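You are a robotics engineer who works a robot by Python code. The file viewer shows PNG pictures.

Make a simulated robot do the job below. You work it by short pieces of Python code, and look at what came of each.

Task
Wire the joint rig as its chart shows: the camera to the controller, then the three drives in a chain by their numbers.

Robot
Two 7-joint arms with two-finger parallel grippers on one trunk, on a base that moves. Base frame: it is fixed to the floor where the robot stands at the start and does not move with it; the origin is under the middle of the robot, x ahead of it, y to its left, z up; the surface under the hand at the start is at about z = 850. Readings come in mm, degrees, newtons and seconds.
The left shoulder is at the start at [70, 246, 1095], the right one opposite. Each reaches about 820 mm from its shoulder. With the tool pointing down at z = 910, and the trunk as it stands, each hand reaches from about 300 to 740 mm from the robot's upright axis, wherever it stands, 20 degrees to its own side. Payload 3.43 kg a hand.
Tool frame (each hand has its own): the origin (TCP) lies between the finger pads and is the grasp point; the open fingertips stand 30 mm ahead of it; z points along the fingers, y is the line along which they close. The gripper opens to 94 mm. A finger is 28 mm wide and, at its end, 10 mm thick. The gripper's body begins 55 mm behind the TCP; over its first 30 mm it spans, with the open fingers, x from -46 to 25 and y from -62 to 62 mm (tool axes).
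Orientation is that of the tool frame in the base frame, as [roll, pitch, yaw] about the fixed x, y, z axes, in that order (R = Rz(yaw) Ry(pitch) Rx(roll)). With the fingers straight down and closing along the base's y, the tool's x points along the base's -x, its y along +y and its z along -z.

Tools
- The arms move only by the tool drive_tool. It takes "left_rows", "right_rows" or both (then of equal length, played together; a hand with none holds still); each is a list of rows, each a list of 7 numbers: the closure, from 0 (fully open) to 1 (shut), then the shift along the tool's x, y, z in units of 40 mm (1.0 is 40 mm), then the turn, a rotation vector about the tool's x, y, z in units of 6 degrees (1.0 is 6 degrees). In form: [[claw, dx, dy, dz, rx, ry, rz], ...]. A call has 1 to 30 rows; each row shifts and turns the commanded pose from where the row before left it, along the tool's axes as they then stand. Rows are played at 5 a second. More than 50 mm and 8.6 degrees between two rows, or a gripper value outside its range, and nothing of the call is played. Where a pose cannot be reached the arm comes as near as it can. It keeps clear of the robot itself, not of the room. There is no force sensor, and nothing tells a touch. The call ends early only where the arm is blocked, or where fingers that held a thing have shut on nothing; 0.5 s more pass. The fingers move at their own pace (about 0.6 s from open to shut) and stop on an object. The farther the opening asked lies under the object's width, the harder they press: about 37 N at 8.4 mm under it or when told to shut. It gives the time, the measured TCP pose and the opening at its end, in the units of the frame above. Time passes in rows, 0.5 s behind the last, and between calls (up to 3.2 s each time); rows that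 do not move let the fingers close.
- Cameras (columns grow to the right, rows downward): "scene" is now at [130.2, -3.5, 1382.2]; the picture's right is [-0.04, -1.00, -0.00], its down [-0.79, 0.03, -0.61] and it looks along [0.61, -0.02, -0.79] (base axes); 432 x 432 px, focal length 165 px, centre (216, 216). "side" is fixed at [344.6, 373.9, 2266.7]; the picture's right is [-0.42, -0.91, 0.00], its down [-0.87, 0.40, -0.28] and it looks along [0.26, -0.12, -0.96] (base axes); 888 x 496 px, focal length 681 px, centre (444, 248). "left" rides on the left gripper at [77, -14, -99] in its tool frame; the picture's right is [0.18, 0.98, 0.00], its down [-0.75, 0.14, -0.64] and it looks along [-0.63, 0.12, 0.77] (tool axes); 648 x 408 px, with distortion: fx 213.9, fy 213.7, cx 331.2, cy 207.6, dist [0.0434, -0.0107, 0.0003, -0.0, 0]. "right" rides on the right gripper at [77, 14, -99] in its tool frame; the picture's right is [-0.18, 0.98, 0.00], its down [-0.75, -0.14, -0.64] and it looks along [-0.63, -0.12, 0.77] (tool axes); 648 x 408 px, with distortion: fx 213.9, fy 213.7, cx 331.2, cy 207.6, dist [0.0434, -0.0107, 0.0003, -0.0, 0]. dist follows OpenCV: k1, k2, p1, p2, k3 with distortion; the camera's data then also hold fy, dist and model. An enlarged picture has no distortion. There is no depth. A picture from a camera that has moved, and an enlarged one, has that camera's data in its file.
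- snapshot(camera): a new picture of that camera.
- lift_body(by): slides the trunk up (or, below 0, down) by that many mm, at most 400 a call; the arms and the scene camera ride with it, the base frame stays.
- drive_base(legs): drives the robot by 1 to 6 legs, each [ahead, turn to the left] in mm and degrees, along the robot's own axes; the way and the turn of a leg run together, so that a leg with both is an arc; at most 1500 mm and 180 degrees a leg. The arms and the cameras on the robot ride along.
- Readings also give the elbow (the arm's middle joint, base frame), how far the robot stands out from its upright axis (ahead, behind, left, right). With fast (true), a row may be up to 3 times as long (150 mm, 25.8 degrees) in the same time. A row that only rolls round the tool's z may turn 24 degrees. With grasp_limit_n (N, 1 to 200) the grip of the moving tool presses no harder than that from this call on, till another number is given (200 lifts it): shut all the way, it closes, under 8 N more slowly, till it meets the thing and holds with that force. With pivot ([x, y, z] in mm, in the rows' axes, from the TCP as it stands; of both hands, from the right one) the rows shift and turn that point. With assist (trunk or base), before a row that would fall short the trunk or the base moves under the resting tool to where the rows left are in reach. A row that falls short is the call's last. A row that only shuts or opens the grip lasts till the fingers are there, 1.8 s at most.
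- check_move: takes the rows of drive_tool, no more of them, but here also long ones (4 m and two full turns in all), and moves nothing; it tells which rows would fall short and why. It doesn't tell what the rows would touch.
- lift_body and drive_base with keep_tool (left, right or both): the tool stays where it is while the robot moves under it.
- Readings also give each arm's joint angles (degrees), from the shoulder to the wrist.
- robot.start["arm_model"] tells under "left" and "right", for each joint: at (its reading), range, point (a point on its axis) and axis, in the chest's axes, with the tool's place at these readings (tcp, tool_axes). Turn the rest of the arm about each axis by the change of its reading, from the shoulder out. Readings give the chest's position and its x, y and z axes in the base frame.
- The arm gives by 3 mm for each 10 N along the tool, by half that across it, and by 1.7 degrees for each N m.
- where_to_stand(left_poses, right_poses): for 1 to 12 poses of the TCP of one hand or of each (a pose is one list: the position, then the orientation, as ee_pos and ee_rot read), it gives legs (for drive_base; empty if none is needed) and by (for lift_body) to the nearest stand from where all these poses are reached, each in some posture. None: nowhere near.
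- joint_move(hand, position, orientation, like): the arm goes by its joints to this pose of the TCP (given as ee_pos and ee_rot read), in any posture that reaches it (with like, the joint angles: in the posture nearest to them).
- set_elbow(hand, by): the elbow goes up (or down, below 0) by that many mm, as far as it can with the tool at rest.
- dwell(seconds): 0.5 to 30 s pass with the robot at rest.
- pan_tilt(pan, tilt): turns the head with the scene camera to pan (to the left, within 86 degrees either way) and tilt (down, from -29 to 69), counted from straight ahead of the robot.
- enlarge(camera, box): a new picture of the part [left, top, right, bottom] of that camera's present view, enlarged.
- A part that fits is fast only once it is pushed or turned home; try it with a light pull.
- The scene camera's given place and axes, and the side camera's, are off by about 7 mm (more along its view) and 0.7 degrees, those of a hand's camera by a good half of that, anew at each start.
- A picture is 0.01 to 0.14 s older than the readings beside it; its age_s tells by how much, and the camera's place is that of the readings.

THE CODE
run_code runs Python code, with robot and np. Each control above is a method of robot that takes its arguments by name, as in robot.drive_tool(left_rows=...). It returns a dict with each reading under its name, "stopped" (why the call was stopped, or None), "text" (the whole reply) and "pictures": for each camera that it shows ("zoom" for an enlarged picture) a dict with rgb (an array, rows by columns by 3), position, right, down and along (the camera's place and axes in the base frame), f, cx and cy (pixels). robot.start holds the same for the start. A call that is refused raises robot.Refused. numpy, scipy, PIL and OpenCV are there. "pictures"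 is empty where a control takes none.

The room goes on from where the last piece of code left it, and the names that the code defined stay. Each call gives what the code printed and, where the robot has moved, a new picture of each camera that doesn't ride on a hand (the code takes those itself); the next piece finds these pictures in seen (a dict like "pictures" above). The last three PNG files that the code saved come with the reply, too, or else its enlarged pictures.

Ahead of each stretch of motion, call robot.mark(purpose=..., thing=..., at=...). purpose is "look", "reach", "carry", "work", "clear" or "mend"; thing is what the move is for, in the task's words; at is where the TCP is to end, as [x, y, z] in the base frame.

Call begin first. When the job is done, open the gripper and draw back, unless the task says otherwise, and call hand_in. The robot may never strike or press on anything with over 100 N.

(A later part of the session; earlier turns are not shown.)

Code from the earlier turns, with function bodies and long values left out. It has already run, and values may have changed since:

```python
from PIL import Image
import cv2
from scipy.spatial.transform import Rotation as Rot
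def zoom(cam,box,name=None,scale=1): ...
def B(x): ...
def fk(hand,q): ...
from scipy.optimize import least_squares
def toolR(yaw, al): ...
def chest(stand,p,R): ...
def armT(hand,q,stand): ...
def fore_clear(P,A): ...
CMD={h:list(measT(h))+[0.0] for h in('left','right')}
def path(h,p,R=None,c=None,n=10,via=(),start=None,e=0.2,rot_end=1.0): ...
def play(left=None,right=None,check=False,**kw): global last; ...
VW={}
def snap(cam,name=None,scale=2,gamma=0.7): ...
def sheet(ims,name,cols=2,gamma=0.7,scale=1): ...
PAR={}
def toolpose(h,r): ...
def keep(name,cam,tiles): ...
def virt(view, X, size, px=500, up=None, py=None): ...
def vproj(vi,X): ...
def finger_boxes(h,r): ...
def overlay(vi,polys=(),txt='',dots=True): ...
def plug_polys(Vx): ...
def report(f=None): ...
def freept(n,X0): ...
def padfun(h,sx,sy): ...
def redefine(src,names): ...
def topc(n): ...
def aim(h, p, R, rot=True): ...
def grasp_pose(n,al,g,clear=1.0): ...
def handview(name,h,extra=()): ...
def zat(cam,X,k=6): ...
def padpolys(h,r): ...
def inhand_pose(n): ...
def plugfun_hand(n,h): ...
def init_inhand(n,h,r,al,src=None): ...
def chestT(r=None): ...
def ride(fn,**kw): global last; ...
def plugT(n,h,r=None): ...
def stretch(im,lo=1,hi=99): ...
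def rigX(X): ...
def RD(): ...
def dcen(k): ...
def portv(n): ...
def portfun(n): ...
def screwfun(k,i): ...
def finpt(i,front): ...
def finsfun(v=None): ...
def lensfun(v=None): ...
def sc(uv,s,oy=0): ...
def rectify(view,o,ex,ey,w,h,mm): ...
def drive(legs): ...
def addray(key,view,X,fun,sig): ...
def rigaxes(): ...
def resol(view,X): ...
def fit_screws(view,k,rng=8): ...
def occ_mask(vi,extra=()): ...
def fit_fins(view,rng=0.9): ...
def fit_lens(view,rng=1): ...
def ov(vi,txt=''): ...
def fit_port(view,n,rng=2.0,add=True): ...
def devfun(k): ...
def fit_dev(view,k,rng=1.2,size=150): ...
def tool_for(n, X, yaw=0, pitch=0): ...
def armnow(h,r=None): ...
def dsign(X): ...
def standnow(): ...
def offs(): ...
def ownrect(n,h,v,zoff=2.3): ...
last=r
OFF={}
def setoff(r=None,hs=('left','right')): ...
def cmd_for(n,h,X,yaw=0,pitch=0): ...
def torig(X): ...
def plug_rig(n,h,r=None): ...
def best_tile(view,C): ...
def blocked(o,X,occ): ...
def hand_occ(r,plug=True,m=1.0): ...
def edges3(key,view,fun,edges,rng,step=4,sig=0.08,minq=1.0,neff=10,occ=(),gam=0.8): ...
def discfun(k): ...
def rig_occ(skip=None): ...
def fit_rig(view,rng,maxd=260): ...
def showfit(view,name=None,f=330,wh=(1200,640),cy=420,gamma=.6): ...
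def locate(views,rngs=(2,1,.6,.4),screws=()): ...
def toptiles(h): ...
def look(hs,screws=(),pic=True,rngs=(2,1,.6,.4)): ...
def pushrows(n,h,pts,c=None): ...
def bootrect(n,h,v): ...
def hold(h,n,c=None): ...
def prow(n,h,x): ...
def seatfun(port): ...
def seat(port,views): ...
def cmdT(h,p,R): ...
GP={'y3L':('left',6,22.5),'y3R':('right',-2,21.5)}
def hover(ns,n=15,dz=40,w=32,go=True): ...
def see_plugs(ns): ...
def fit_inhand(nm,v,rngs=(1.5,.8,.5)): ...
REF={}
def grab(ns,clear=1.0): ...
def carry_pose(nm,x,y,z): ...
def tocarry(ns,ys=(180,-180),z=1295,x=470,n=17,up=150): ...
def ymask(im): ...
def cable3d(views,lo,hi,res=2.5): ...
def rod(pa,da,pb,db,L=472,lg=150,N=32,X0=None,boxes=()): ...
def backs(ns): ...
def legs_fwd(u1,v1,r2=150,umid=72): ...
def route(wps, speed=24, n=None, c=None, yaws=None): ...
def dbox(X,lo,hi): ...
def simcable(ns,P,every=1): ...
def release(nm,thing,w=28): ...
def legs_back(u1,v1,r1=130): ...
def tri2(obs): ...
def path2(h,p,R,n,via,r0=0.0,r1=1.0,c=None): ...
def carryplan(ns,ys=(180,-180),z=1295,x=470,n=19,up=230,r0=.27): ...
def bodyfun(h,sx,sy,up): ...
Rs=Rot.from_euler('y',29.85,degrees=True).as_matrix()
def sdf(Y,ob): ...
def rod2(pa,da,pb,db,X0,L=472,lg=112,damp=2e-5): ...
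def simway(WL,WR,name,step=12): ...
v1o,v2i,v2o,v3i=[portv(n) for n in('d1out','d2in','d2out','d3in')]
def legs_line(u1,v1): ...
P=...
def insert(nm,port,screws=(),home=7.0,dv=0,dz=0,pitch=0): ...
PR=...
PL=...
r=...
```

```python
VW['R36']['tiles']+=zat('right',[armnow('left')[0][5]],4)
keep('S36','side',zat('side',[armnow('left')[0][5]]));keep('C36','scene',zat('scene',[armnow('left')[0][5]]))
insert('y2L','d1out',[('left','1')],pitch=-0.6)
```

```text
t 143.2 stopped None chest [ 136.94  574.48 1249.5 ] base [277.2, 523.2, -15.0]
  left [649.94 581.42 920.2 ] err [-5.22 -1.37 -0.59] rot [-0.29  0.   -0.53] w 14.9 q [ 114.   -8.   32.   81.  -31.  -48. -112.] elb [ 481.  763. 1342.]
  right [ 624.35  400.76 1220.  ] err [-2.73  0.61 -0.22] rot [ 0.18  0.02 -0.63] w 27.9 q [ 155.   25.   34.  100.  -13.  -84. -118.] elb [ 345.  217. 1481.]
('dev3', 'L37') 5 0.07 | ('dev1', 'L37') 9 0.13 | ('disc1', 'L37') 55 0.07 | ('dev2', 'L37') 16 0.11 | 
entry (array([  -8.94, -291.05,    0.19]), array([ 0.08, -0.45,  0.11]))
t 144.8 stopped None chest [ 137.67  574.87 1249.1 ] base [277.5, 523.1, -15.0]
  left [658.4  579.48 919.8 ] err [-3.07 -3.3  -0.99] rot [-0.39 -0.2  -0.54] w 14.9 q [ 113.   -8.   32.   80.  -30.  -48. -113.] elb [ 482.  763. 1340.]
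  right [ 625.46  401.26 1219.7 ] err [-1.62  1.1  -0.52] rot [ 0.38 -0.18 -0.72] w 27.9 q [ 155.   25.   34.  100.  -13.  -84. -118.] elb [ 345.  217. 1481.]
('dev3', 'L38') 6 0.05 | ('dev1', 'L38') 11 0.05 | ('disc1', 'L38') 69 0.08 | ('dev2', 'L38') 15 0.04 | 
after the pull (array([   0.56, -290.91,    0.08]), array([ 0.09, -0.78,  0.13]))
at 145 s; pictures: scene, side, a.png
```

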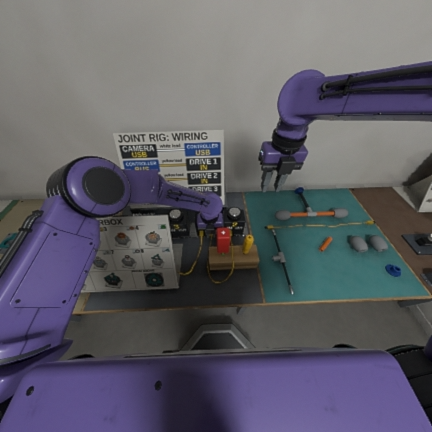

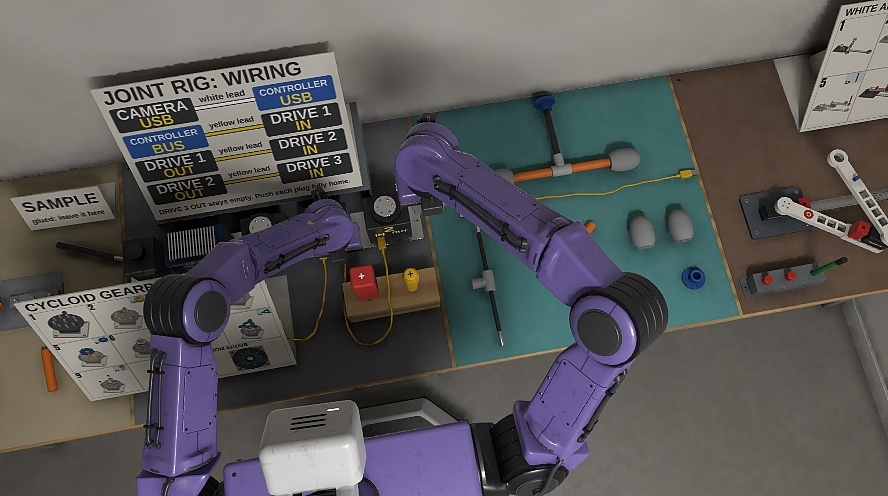

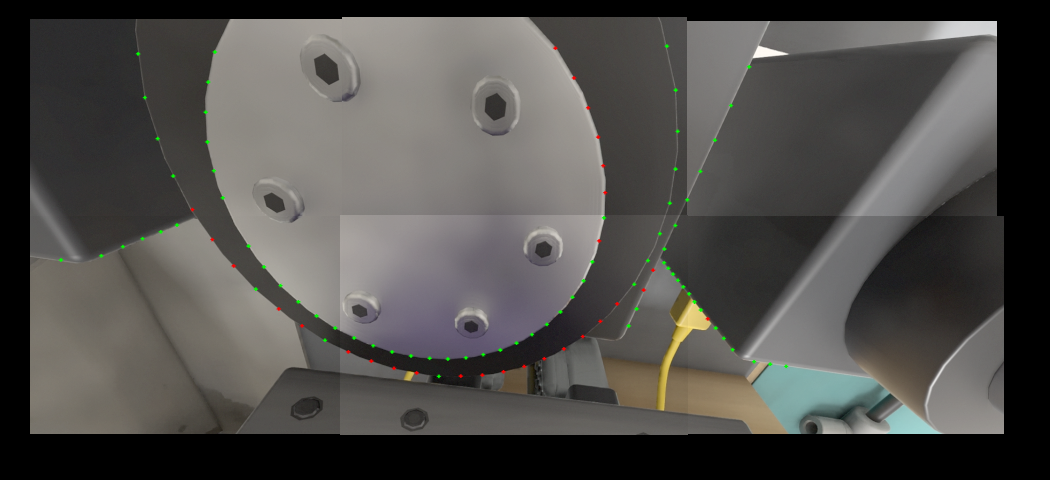

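```python
release('y2L','yellow plug in DRIVE 1 OUT')
PL=path('left',*cmd_for('y2L','left',[-30,-160,305]),None,14,via=[cmd_for('y2L','left',[-9,v1o,120])[0],cmd_for('y2L','left',[-10,v1o,290])[0]])
print([(tuple(prow('y2L','left',x).round()),round(dsign(x[0]+x[1]@[-14,-25,30]))) for x in PL])
r=play(left=PL)
vs=look(['left','right'],screws=[('left','1'),('left','3'),('right','2'),('right','1')],pic=False);setoff()
VW[vs[0]]['tiles']+=zat('left',[rigX([-20,-270,0]),rigX([-20,v2i,0]),rigX([-20,-30,0])])
sheet(seat('d1in',vs[:1])+seat('d1out',vs[:1])+seat('d2in',vs[:1]),'a.png',3,.6)
sheet([virt(vs[0],rigX([-60,-230,0]),560,1100,up=[1,0,0],py=700)['rgb']],'b.png',1,.6)
```

```text
t 145.4 stopped None chest [ 137.06  574.82 1248.8 ] base [277.3, 523.2, -15.0]
  left [656.17 579.31 920.2 ] err [-5.3  -3.46 -0.59] rot [-0.39 -0.3  -0.54] w 27.9 q [ 113.   -8.   32.   80.  -31.  -48. -113.] elb [ 480.  764. 1337.]
  right [ 623.94  400.76 1218.2 ] err [-3.15  0.6  -2.02] rot [ 0.38 -0.18 -0.72] w 27.9 q [ 155.   25.   34.  100.  -13.  -84. -118.] elb [ 345.  217. 1481.]
[((np.float64(-2.0), np.float64(-290.0), np.float64(6.0)), 178), ((np.float64(-3.0), np.float64(-290.0), np.float64(23.0)), 170), ((np.float64(-4.0), np.float64(-290.0), np.float64(52.0)), 158), ((np.float64(-6.0), np.float64(-289.0), np.float64(85.0)), 144), ((np.float64(-7.0), np.float64(-287.0), np.float64(118.0)), 131), ((np.float64(-9.0), np.float64(-283.0), np.float64(150.0)), 117), ((np.float64(-10.0), np.float64(-277.0), np.float64(182.0)), 102), ((np.float64(-12.0), np.float64(-267.0), np.float64(214.0)), 87), ((np.float64(-15.0), np.float64(-253.0), np.float64(243.0)), 75), ((np.float64(-18.0), np.float64(-234.0), np.float64(269.0)), 71), ((np.float64(-22.0), np.float64(-209.0), np.float64(289.0)),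 73), ((np.float64(-27.0), np.float64(-182.0), np.float64(301.0)), 80), ((np.float64(-29.0), np.float64(-165.0), np.float64(304.0)), 83), ((np.float64(-30.0), np.float64(-160.0), np.float64(305.0)), 83)]
t 148.6 stopped None chest [ 137.52  575.04 1248.8 ] base [277.3, 523.2, -15.0]
  left [ 630.53  712.02 1225.1 ] err [-3.36 -1.72 -0.91] rot [-0.29 -0.1  -0.63] w 27.9 q [ 152.   22.   38.   98.  -11.  -86. -115.] elb [ 357.  910. 1480.]
  right [ 624.4   400.98 1218.  ] err [-2.69  0.83 -2.22] rot [ 0.38 -0.18 -0.72] w 27.9 q [ 155.   25.   34.  100.  -13.  -84. -118.] elb [ 345.  217. 1481.]
('finends', 'L39') 16 0.11 | ('devctl', 'L39') 41 0.37 | ('dev3', 'L39') 38 0.15 | ('disc3', 'L39') 78 0.16 | ('dev1', 'L39') 47 0.15 | ('disc1', 'L39') 54 0.11 | ('dev2', 'R39') 29 0.19 | ('disc2', 'R39') 55 0.10 | ('fins', 'L39') 48 0.15 | 
left true-cmd [-3.74 -1.78 -1.78] [-0.31  0.   -0.63]
right true-cmd [-2.55  1.11 -0.74] [ 0.3  -0.01 -0.64]
d1in seat [ 0.26 -0.    0.  ]
d1out seat [ 0.25 -0.   -0.  ]
d2in seat [ 0.19  0.   -0.  ]
at 149 s; pictures: scene, side, a.png, b.png
```

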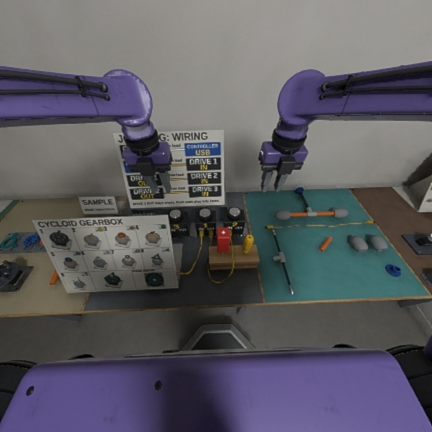

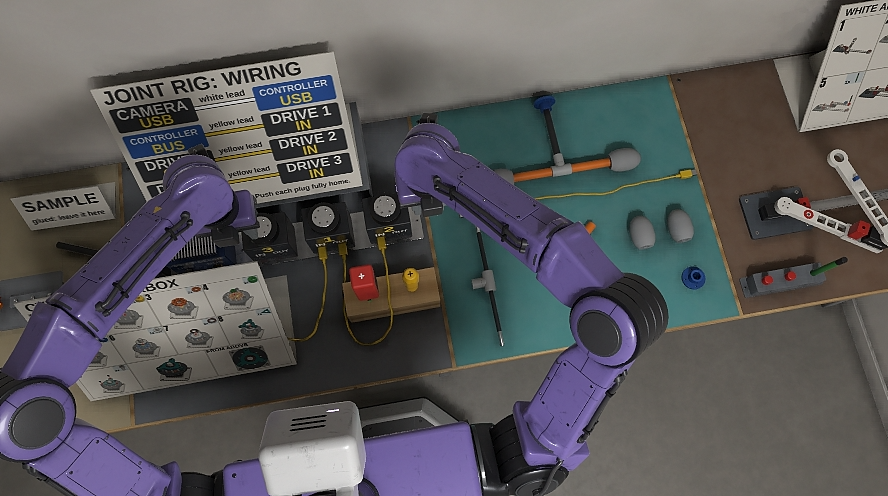

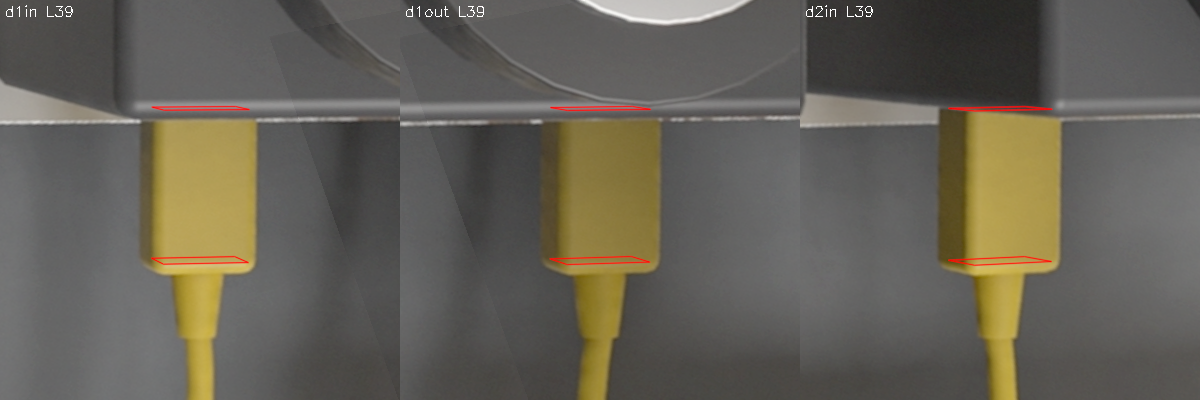

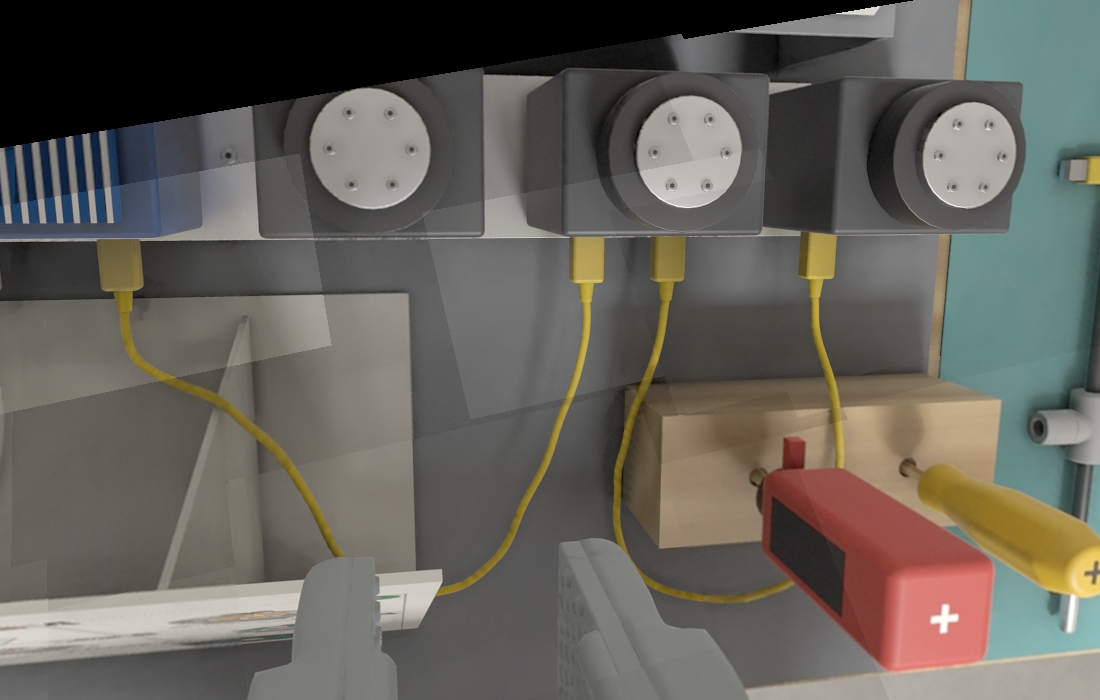

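```python
keep('C39','scene',zat('scene',[armnow(h)[0][5] for h in CMD],3));keep('S39','side',zat('side',[armnow(h)[0][5] for h in CMD],4))
def linkframes(h,r):
    P,A=armnow(h,r);p,R=toolpose(h,r);w=p-190*R[:,2];sg=1 if h=='left' else -1
    return w,lframes(A[4]*sg,A[5]*sg,-R[:,2],sg)
def lframes(a5,a6,a7,sg=1):
    out=[]
    for a in(a5,a7):
        e=a-(a@a6)*a6;e/=np.linalg.norm(e);out.append(np.stack([e,sg*np.cross(a6,e),a6],1))
    return out
g_=np.arange(-70,71,1.5);VX=np.stack(np.meshgrid(np.arange(-60,111,1.5),g_,np.arange(-60,91,1.5),indexing='ij'),-1).reshape(-1,3)
ax=np.array([np.sin(np.pi/3),0,.5]);sax=np.maximum(VX@ax,0);VX=VX[np.linalg.norm(VX-sax[:,None]*ax,axis=1)<62]
H5=VX.copy();H6=VX[(VX@ax<62)].copy()
views=[('C0','left'),('C1','left'),('C1','right'),('C7','left'),('C36','left'),('C39','left'),('C39','right'),('S0','left'),('S1','left'),('S1','right'),('S7','left'),('S26','right'),('S36','left'),('S39','left'),('S39','right'),('L26','right'),('R36','left')]
ims=[]
for v,h in views:
    w,F=linkframes(h,VW[v]['r']);vi=virt(v,w,200,300);hs=cv2.cvtColor(cv2.GaussianBlur(vi['rgb'],(0,0),.7),cv2.COLOR_RGB2HSV)
    m=((hs[...,0]>118)&(hs[...,0]<160)&(hs[...,1]>45)).astype(np.uint8);m=cv2.morphologyEx(m,cv2.MORPH_OPEN,np.ones((3,3)));m=cv2.morphologyEx(m|(~vi['ok']).astype(np.uint8),cv2.MORPH_CLOSE,cv2.getStructuringElement(cv2.MORPH_ELLIPSE,(41,41)))
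    cs,_=cv2.findContours(m,cv2.RETR_LIST,cv2.CHAIN_APPROX_NONE)
    for c in cs:
        if cv2.contourArea(c)<2500: cv2.fillPoly(m,[c],1)
    def carve(Hh,Fk):
        uv=np.round(vproj(vi,Hh@Fk.T+w)).astype(int);i=(uv>=0).all(1)&(uv<300).all(1);ok=np.ones(len(Hh),bool);ok[i]=m[uv[i,1],uv[i,0]]>0;return Hh[ok]
    H5=carve(H5,F[0]);H6=carve(H6,F[1]);im=vi['rgb'].copy();cv2.drawContours(im,cv2.findContours(m,cv2.RETR_LIST,cv2.CHAIN_APPROX_NONE)[0],-1,(255,0,0),1);cv2.circle(im,(150,150),75,(0,255,0),1);cv2.putText(im,v+h,(4,16),0,.5,(255,255,0),1);ims.append(im)
sheet(ims,'a.png',6);print(len(H5),len(H6))
def wristgap(q,stand,R):
    P,A=armT('left',q,stand);F=lframes(A[4],A[5],-R[:,2]);out=[]
    for Hh,Fk in zip((H5,H6),F):
        X=Hh@Fk.T+P[5];X=X[X[:,1]>709];d,_=sdf(X,(np.array([453.5,711,853.5]),Rs,(-30,0,-20),(2.5,420,301.3)));out.append(d.min())
    return np.round(out,1)
for stand in[(200,700,0,1249),(160,620,0,1249)]:
  for al,g in((6,31.3),):
    R=toolR(0,al);p=rigX([-14.5,v3i,0])-R@[g,0,25.5];pc,Rc=chest(stand,p,R)
    for q2 in(-15,-5,5,15,25):
        f=lambda q:np.r_[fk('left',q)[2]-pc,200*Rot.from_matrix(fk('left',q)[3]@Rc.T).as_rotvec(),q[1]-q2]
        q=least_squares(f,[125,q2,40,100,0,-50,-110]).x;P_,A_=armT('left',q,stand);print(stand,q.round(),P_[3].round(),np.round(fore_clear(P_,A_)[:2]),wristgap(q,stand,R))
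```

```text
151121 123962
(200, 700, 0, 1249) [ 127.  -15.   21.   98.   -1.  -39. -136.] [ 509.  861. 1392.] [46. 51.] [0.2 0.6]
(200, 700, 0, 1249) [ 122.   -5.   29.   98.  -22.  -43. -119.] [ 527.  907. 1379.] [47. 51.] [1.3 0.5]
(200, 700, 0, 1249) [ 115.    5.   38.   98.  -39.  -52. -105.] [ 542.  954. 1352.] [48. 51.] [4.8 2.5]
(200, 700, 0, 1249) [106.  15.  50.  98. -52. -64. -94.] [ 550. 1000. 1308.] [47. 51.] [7.4 7.1]
(200, 700, 0, 1249) [ 87.  25.  71.  98. -64. -86. -83.] [ 543. 1043. 1227.] [40. 51.] [ 6.9 10.9]
(160, 620, 0, 1249) [ 126.  -15.    7.   96.   19.  -41. -160.] [ 472.  788. 1390.] [44. 51.] [ 3.4 -2. ]
(160, 620, 0, 1249) [ 124.   -5.   15.   96.   -3.  -41. -144.] [ 484.  834. 1388.] [45. 51.] [0.4 1.8]
(160, 620, 0, 1249) [ 121.    5.   23.   96.  -23.  -46. -129.] [ 492.  880. 1374.] [45. 51.] [-0.2  0.1]
(160, 620, 0, 1249) [ 116.   15.   33.   96.  -39.  -54. -116.] [ 497.  926. 1349.] [44. 51.] [1.5 0.6]
(160, 620, 0, 1249) [ 107.   25.   46.   96.  -51.  -66. -106.] [ 496.  969. 1308.] [42. 51.] [2.9 2.4]
at 149 s; pictures: a.png
```

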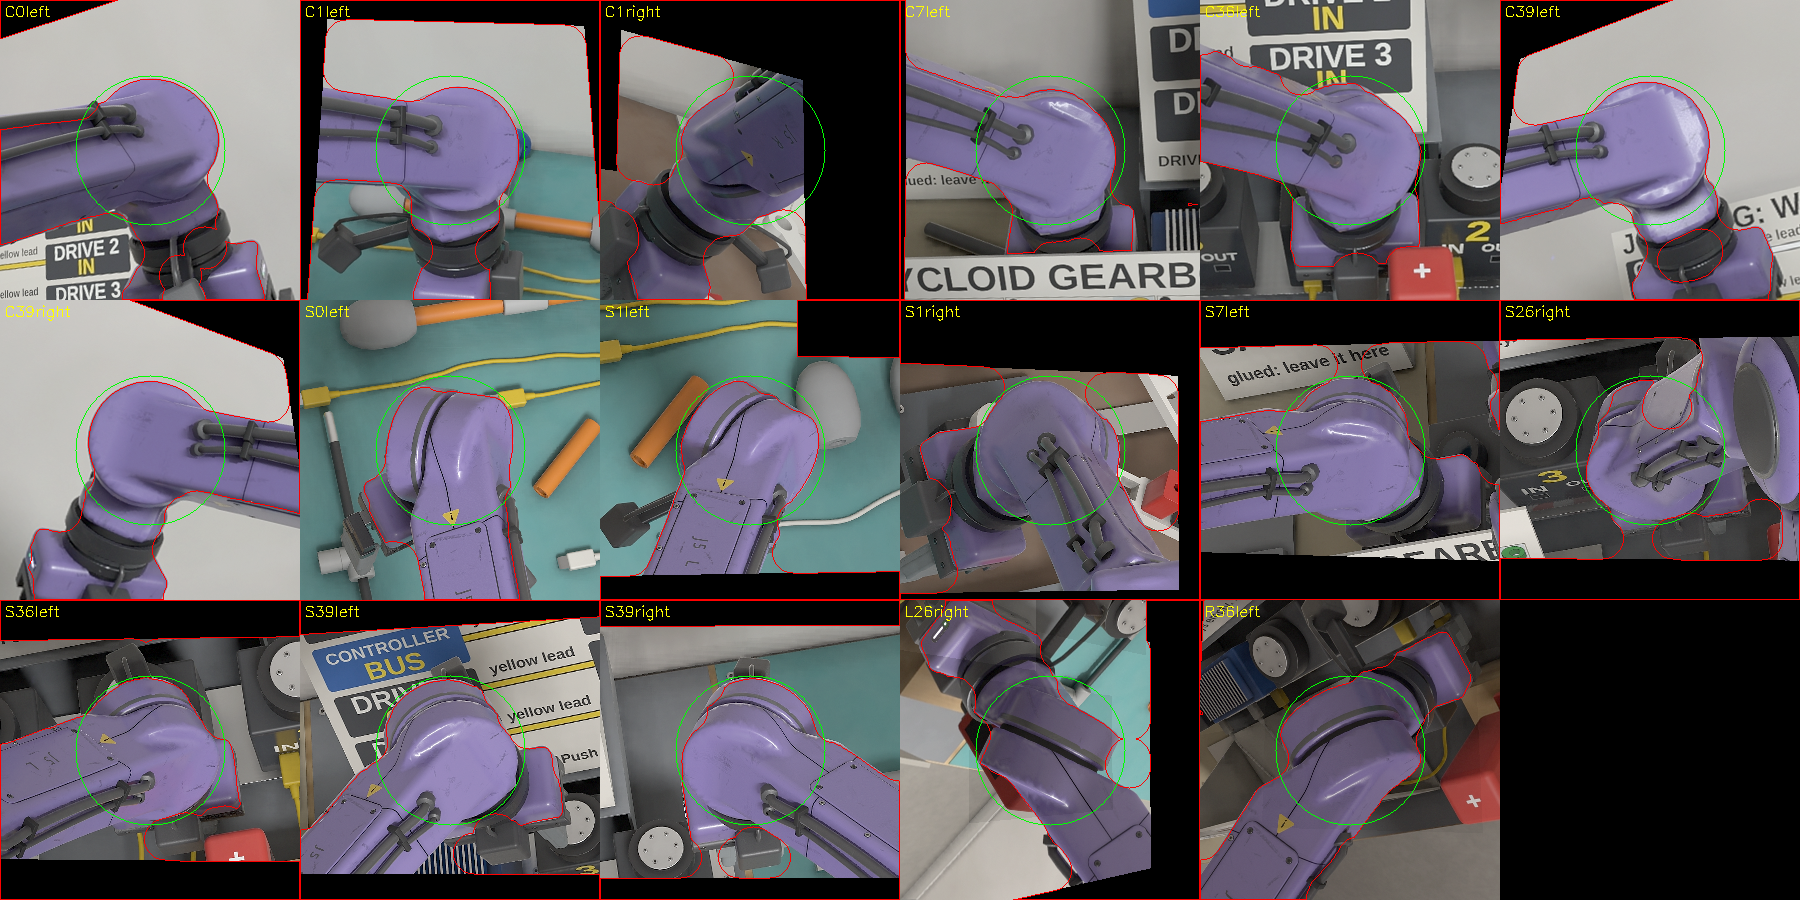

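```python
import inspect
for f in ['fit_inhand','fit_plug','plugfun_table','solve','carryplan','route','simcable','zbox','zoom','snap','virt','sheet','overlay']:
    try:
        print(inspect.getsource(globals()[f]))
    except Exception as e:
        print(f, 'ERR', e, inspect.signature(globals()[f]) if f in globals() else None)
p=robot.enlarge(camera='side',box=[0,0,888,496])['pictures']['zoom'];Image.fromarray(p['rgb']).save('a.png')
p=robot.snapshot(camera='scene')['pictures']['scene'];Image.fromarray(p['rgb']).resize((864,864)).save('b.png')
```

```text
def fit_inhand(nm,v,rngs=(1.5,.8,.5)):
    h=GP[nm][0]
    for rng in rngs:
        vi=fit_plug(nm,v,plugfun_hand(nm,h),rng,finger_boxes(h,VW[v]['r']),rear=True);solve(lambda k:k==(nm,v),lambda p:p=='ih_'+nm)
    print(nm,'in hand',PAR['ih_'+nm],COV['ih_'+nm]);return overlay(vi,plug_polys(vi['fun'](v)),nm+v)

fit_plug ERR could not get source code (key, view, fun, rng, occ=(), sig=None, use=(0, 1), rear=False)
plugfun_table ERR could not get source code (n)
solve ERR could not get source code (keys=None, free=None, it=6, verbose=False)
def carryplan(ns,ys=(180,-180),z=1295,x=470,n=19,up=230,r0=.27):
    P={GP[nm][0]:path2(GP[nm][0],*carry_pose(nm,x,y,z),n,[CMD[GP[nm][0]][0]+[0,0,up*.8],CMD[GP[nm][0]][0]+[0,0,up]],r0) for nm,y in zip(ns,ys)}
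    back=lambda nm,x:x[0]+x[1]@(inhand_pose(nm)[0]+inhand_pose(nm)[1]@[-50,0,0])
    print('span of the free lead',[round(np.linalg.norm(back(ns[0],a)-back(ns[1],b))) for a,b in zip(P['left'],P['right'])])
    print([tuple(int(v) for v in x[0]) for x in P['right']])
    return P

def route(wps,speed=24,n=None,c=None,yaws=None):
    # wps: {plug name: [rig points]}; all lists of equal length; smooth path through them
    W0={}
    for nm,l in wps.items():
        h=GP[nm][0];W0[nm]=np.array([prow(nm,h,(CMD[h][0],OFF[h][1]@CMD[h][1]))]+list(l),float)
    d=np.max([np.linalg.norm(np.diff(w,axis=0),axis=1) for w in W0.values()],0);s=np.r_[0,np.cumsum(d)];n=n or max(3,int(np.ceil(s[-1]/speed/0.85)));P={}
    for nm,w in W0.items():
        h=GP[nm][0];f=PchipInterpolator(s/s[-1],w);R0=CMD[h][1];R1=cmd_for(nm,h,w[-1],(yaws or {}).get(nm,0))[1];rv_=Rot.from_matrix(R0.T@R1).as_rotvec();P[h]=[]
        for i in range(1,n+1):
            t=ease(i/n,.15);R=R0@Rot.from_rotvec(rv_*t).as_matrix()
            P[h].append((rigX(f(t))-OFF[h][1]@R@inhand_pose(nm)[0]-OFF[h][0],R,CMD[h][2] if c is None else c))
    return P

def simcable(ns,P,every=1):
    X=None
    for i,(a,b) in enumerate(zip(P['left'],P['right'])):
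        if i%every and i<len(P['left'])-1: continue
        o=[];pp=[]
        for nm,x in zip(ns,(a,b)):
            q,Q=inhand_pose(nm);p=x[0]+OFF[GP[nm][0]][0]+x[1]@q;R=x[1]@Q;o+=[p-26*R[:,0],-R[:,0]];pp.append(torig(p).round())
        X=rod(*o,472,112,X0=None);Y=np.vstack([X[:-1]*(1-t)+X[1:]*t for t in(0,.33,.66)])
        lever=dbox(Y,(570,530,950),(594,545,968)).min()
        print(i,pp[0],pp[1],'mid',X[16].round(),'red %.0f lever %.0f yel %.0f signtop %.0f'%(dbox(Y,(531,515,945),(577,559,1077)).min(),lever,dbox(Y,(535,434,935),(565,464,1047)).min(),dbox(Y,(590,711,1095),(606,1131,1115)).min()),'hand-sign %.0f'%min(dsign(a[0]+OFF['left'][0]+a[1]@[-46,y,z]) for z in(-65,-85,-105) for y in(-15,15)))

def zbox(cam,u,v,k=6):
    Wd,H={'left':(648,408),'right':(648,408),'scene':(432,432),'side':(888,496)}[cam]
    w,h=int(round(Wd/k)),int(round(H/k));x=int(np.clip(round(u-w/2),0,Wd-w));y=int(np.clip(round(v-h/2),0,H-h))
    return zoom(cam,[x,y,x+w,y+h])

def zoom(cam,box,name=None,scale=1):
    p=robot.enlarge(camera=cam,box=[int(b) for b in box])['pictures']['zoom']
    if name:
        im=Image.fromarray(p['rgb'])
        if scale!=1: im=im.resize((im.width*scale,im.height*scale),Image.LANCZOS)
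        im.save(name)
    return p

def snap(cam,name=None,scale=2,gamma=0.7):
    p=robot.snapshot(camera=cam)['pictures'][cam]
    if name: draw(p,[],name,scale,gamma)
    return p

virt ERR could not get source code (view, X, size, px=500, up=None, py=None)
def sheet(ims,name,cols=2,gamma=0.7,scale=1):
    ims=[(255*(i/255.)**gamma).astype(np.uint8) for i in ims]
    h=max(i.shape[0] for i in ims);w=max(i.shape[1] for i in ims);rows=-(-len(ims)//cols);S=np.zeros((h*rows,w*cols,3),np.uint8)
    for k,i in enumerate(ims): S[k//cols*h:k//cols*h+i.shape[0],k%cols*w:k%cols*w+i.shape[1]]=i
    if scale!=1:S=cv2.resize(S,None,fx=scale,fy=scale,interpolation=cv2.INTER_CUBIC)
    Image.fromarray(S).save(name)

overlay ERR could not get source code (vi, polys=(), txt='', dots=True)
at 149 s; pictures: a.png, b.png
```

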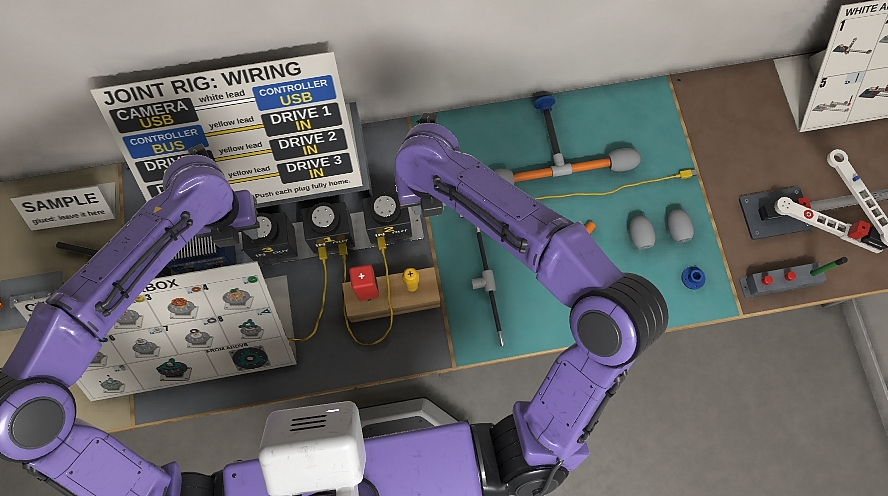

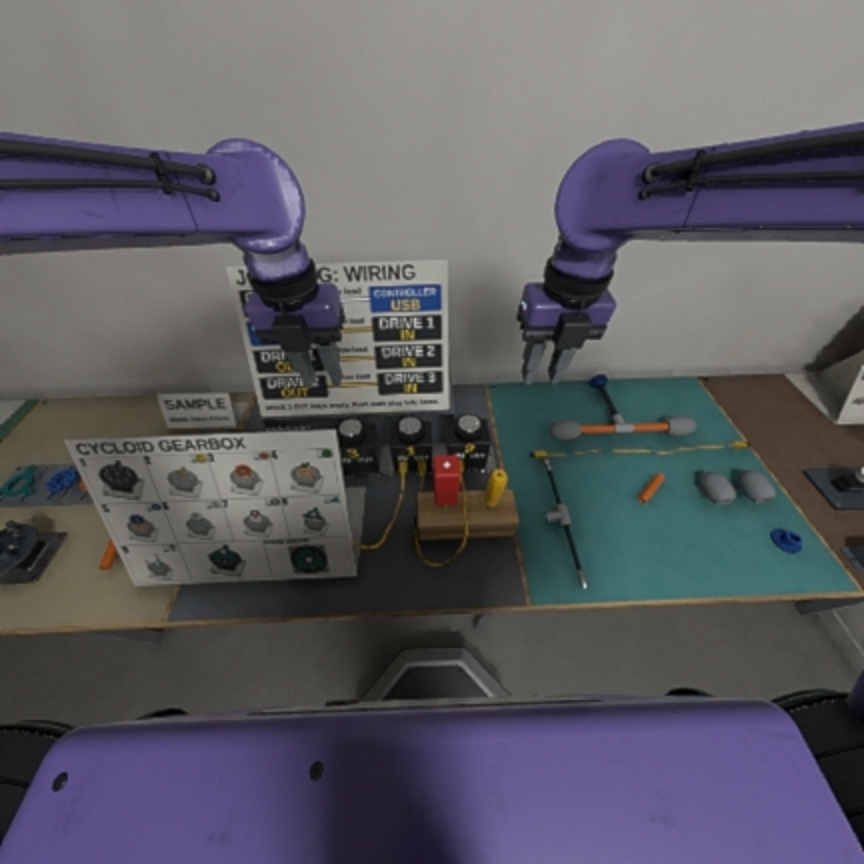

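```python
p=zoom('scene',[250,200,322,272]);p2=zoom('scene',[320,190,392,262])
sheet([p['rgb'],p2['rgb']],'a.png',2,scale=1.6)
ims=[overlay(virt(v,[705,290,855],140,500,up=[1,0,0]),[],v) for v in('S0','L0')]+[overlay(virt(v,[715,-190,855],200,500,up=[1,0,0]),[],v) for v in('S0','R1')]
sheet(ims,'b.png',2)
print(standnow(),CMD,OFF)
print(last['text'])
```

```text
(np.float64(137.5224787045807), np.float64(575.0384924950225), np.float64(-0.5251661029182627), np.float64(1248.8)) {'left': [array([ 633.89,  713.74, 1226.01]), array([[ 1.  ,  0.01,  0.04],
       [ 0.01, -1.  ,  0.01],
       [ 0.04, -0.01, -1.  ]]), 0.7021276595744681], 'right': [array([ 627.09,  400.16, 1220.22]), array([[ 1.  ,  0.01,  0.05],
       [ 0.01, -1.  ,  0.  ],
       [ 0.05, -0.  , -1.  ]]), 0.7021276595744681]} {'left': (array([-3.74, -1.78, -1.78]), array([[ 1.  ,  0.01,  0.  ],
       [-0.01,  1.  ,  0.01],
       [-0.  , -0.01,  1.  ]])), 'right': (array([-2.55,  1.11, -0.74]), array([[ 1.  ,  0.01, -0.  ],
       [-0.01,  1.  , -0.01],
       [ 0.  ,  0.01,  1.  ]]))}
time: 148.6
left_ee_pos: [788.7, 531.5, 1225.1]
left_ee_rot: [180.0, -2.3, -14.5]
left_gripper_width: 27.9
left_joint angles: [152.4, 21.7, 37.5, 97.5, -11.0, -85.8, -114.7]
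left_elbow: [573.4, 791.3, 1479.8]
right_ee_pos: [704.9, 231.9, 1218.0]
right_ee_rot: [-179.5, -2.9, -14.9]
right_gripper_width: 27.9
right_joint angles: [154.6, 25.1, 34.2, 100.4, -12.8, -84.2, -118.4]
right_elbow: [388.0, 123.9, 1480.8]
left joints allow a turn about the tool's z of: [120.0, -180.0]
trunk travel left (down, up): [-829.0, 11.0]
robot x, y, heading: [277.3, 523.2, -15.0]
stands out: [591.0, 272.0, 412.0, 430.0]
chest position: [277.1, 522.3, 1248.8]
chest axes: [[0.9658, -0.2592, -0.0002], [0.2592, 0.9658, 0.0], [0.0002, -0.0001, 1.0]]
head pan, tilt: [-2.3, 52.1]
at 149 s; pictures: a.png, b.png
```

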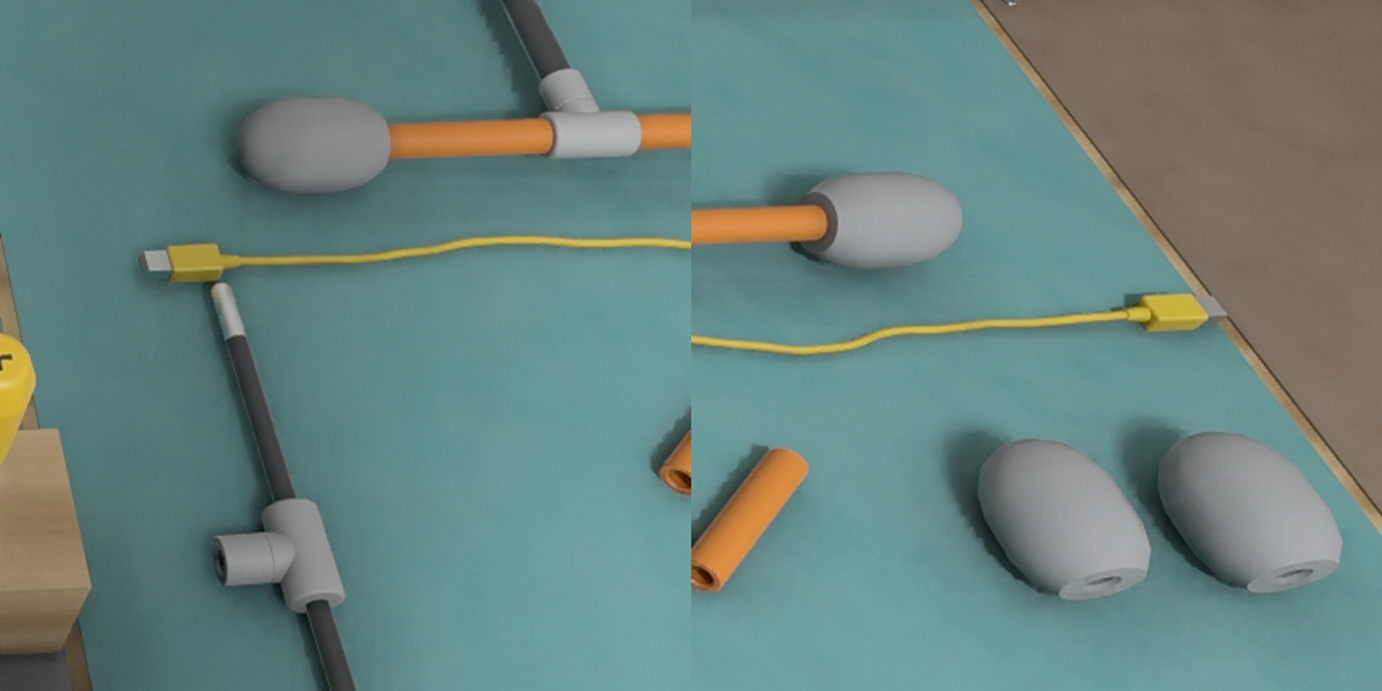

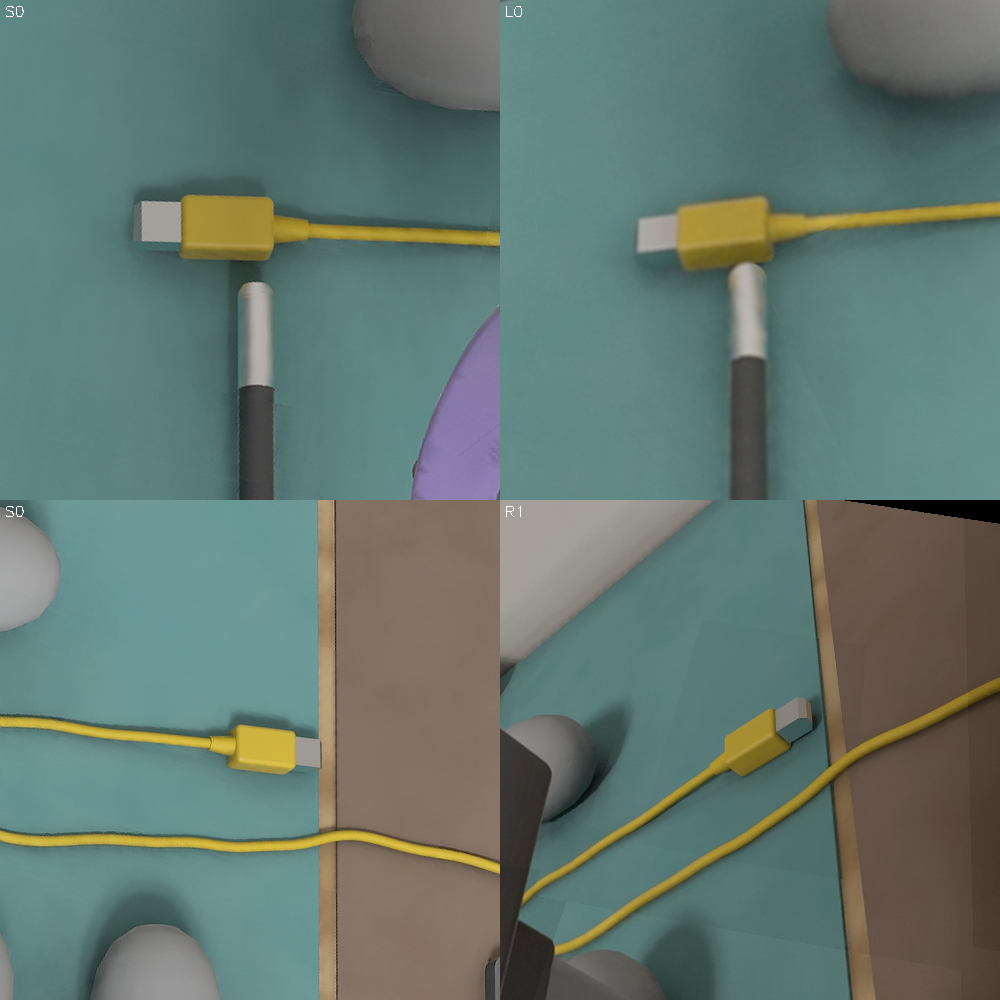

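```python
print(PAR['pad'],PAR['body'],{k:PAR[k] for k in PAR if k.startswith('ih_')})
print(REF)
ims=[]
for nm in('y3L','y2L'):
    v=REF[nm];h=GP[nm][0];p,R=toolpose(h,VW[v]['r'])
    ims.append(overlay(virt(v,p+R@[5,0,15],80,600),[],v))
sheet(ims,'a.png',2,gamma=.6)
snap('left','b.png',2,.6);
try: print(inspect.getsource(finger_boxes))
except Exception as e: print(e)
print(finger_boxes('left',last))
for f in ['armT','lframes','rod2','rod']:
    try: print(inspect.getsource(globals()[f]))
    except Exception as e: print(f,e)
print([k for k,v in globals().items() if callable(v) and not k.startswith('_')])
```

```text
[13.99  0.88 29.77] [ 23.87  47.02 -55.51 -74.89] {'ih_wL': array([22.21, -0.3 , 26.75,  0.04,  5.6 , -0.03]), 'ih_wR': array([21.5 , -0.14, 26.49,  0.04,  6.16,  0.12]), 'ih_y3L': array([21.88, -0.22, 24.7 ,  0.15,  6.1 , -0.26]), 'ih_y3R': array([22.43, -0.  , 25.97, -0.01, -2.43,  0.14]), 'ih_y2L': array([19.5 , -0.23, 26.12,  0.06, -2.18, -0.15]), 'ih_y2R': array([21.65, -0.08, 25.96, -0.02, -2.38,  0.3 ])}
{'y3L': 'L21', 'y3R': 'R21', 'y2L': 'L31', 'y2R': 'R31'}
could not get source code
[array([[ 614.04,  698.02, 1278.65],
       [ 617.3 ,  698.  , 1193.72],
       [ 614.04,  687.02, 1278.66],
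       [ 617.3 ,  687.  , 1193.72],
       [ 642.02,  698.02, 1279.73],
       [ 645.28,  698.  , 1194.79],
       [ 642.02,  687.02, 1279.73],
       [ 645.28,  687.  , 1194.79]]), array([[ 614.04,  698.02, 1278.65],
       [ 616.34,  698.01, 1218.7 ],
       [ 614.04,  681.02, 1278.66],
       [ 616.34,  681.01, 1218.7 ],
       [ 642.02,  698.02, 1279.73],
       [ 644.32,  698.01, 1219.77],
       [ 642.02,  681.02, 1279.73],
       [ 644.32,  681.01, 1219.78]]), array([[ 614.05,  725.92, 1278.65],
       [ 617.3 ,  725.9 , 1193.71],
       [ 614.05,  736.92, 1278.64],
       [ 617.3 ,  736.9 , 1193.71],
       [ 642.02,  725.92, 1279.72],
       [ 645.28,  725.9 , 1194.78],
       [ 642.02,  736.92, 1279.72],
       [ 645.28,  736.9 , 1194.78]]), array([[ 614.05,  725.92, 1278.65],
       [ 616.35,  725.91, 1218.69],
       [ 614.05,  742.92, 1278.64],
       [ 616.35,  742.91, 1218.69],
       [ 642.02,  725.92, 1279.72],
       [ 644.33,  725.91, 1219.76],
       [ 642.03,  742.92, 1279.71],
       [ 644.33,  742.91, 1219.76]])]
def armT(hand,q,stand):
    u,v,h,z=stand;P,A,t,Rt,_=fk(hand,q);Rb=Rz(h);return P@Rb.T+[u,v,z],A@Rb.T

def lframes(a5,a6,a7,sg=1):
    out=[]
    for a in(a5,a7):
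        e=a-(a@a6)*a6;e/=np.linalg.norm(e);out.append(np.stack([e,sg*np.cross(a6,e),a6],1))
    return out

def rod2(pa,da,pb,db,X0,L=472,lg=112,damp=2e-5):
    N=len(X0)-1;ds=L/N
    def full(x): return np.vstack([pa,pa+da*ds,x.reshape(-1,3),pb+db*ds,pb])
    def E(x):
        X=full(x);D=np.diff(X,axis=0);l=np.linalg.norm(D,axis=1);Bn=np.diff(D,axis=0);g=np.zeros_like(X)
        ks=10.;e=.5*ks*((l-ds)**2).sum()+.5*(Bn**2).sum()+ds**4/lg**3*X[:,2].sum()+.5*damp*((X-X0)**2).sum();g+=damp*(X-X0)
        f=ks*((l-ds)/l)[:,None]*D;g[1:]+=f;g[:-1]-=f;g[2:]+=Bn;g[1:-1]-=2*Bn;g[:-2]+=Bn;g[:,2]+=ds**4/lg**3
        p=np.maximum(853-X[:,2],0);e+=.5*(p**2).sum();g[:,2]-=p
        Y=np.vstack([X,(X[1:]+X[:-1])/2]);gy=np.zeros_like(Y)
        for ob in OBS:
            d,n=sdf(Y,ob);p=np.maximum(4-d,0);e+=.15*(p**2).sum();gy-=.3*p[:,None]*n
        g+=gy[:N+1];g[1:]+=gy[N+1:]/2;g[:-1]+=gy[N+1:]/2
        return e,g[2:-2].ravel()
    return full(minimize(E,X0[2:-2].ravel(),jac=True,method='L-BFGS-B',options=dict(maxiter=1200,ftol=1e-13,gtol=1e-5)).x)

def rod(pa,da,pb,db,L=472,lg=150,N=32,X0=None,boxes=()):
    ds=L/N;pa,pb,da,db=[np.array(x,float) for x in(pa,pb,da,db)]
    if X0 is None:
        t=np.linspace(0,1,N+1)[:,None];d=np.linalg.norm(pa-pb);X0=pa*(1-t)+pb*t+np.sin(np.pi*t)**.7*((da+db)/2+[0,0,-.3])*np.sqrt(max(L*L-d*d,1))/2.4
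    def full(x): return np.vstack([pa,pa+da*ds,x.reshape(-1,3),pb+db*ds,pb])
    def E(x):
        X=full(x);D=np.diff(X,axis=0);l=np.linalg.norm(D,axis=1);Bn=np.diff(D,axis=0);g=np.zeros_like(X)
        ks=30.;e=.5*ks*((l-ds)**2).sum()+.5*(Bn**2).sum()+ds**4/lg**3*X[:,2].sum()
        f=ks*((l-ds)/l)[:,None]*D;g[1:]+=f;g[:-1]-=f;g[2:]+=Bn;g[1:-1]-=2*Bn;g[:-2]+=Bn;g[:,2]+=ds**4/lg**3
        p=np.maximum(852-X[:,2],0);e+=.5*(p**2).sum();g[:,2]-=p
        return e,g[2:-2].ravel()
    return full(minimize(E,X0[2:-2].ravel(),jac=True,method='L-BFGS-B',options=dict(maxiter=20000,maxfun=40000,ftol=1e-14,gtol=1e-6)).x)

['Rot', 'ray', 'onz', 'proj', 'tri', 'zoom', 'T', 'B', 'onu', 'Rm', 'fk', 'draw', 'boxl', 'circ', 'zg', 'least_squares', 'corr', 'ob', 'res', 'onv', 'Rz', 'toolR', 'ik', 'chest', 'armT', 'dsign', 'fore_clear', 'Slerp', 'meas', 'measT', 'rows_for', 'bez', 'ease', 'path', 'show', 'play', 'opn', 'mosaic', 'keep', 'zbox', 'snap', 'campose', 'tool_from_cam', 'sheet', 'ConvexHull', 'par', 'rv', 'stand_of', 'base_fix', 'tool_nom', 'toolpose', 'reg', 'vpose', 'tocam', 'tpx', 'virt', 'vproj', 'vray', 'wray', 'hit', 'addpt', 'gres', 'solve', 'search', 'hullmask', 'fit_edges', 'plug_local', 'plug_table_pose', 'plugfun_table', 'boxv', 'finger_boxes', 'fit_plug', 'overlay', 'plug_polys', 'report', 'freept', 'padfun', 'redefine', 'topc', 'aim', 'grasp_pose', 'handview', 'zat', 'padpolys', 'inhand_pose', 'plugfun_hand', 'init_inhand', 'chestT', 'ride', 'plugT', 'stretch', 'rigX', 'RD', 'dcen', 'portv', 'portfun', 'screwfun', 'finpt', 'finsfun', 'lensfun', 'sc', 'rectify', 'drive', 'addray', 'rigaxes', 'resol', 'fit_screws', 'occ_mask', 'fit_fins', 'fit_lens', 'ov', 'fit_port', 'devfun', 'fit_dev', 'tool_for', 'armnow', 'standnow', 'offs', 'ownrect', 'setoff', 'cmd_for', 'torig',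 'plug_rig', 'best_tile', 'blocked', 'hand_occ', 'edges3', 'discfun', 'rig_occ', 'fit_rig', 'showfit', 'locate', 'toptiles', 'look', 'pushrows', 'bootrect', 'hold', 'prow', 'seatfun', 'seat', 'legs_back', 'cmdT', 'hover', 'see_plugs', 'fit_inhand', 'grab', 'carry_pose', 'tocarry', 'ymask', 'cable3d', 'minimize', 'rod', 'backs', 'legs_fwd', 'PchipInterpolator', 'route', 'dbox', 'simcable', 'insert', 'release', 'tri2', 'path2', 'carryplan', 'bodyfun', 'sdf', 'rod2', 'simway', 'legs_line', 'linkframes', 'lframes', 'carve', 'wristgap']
at 149 s; pictures: a.png, b.png
```

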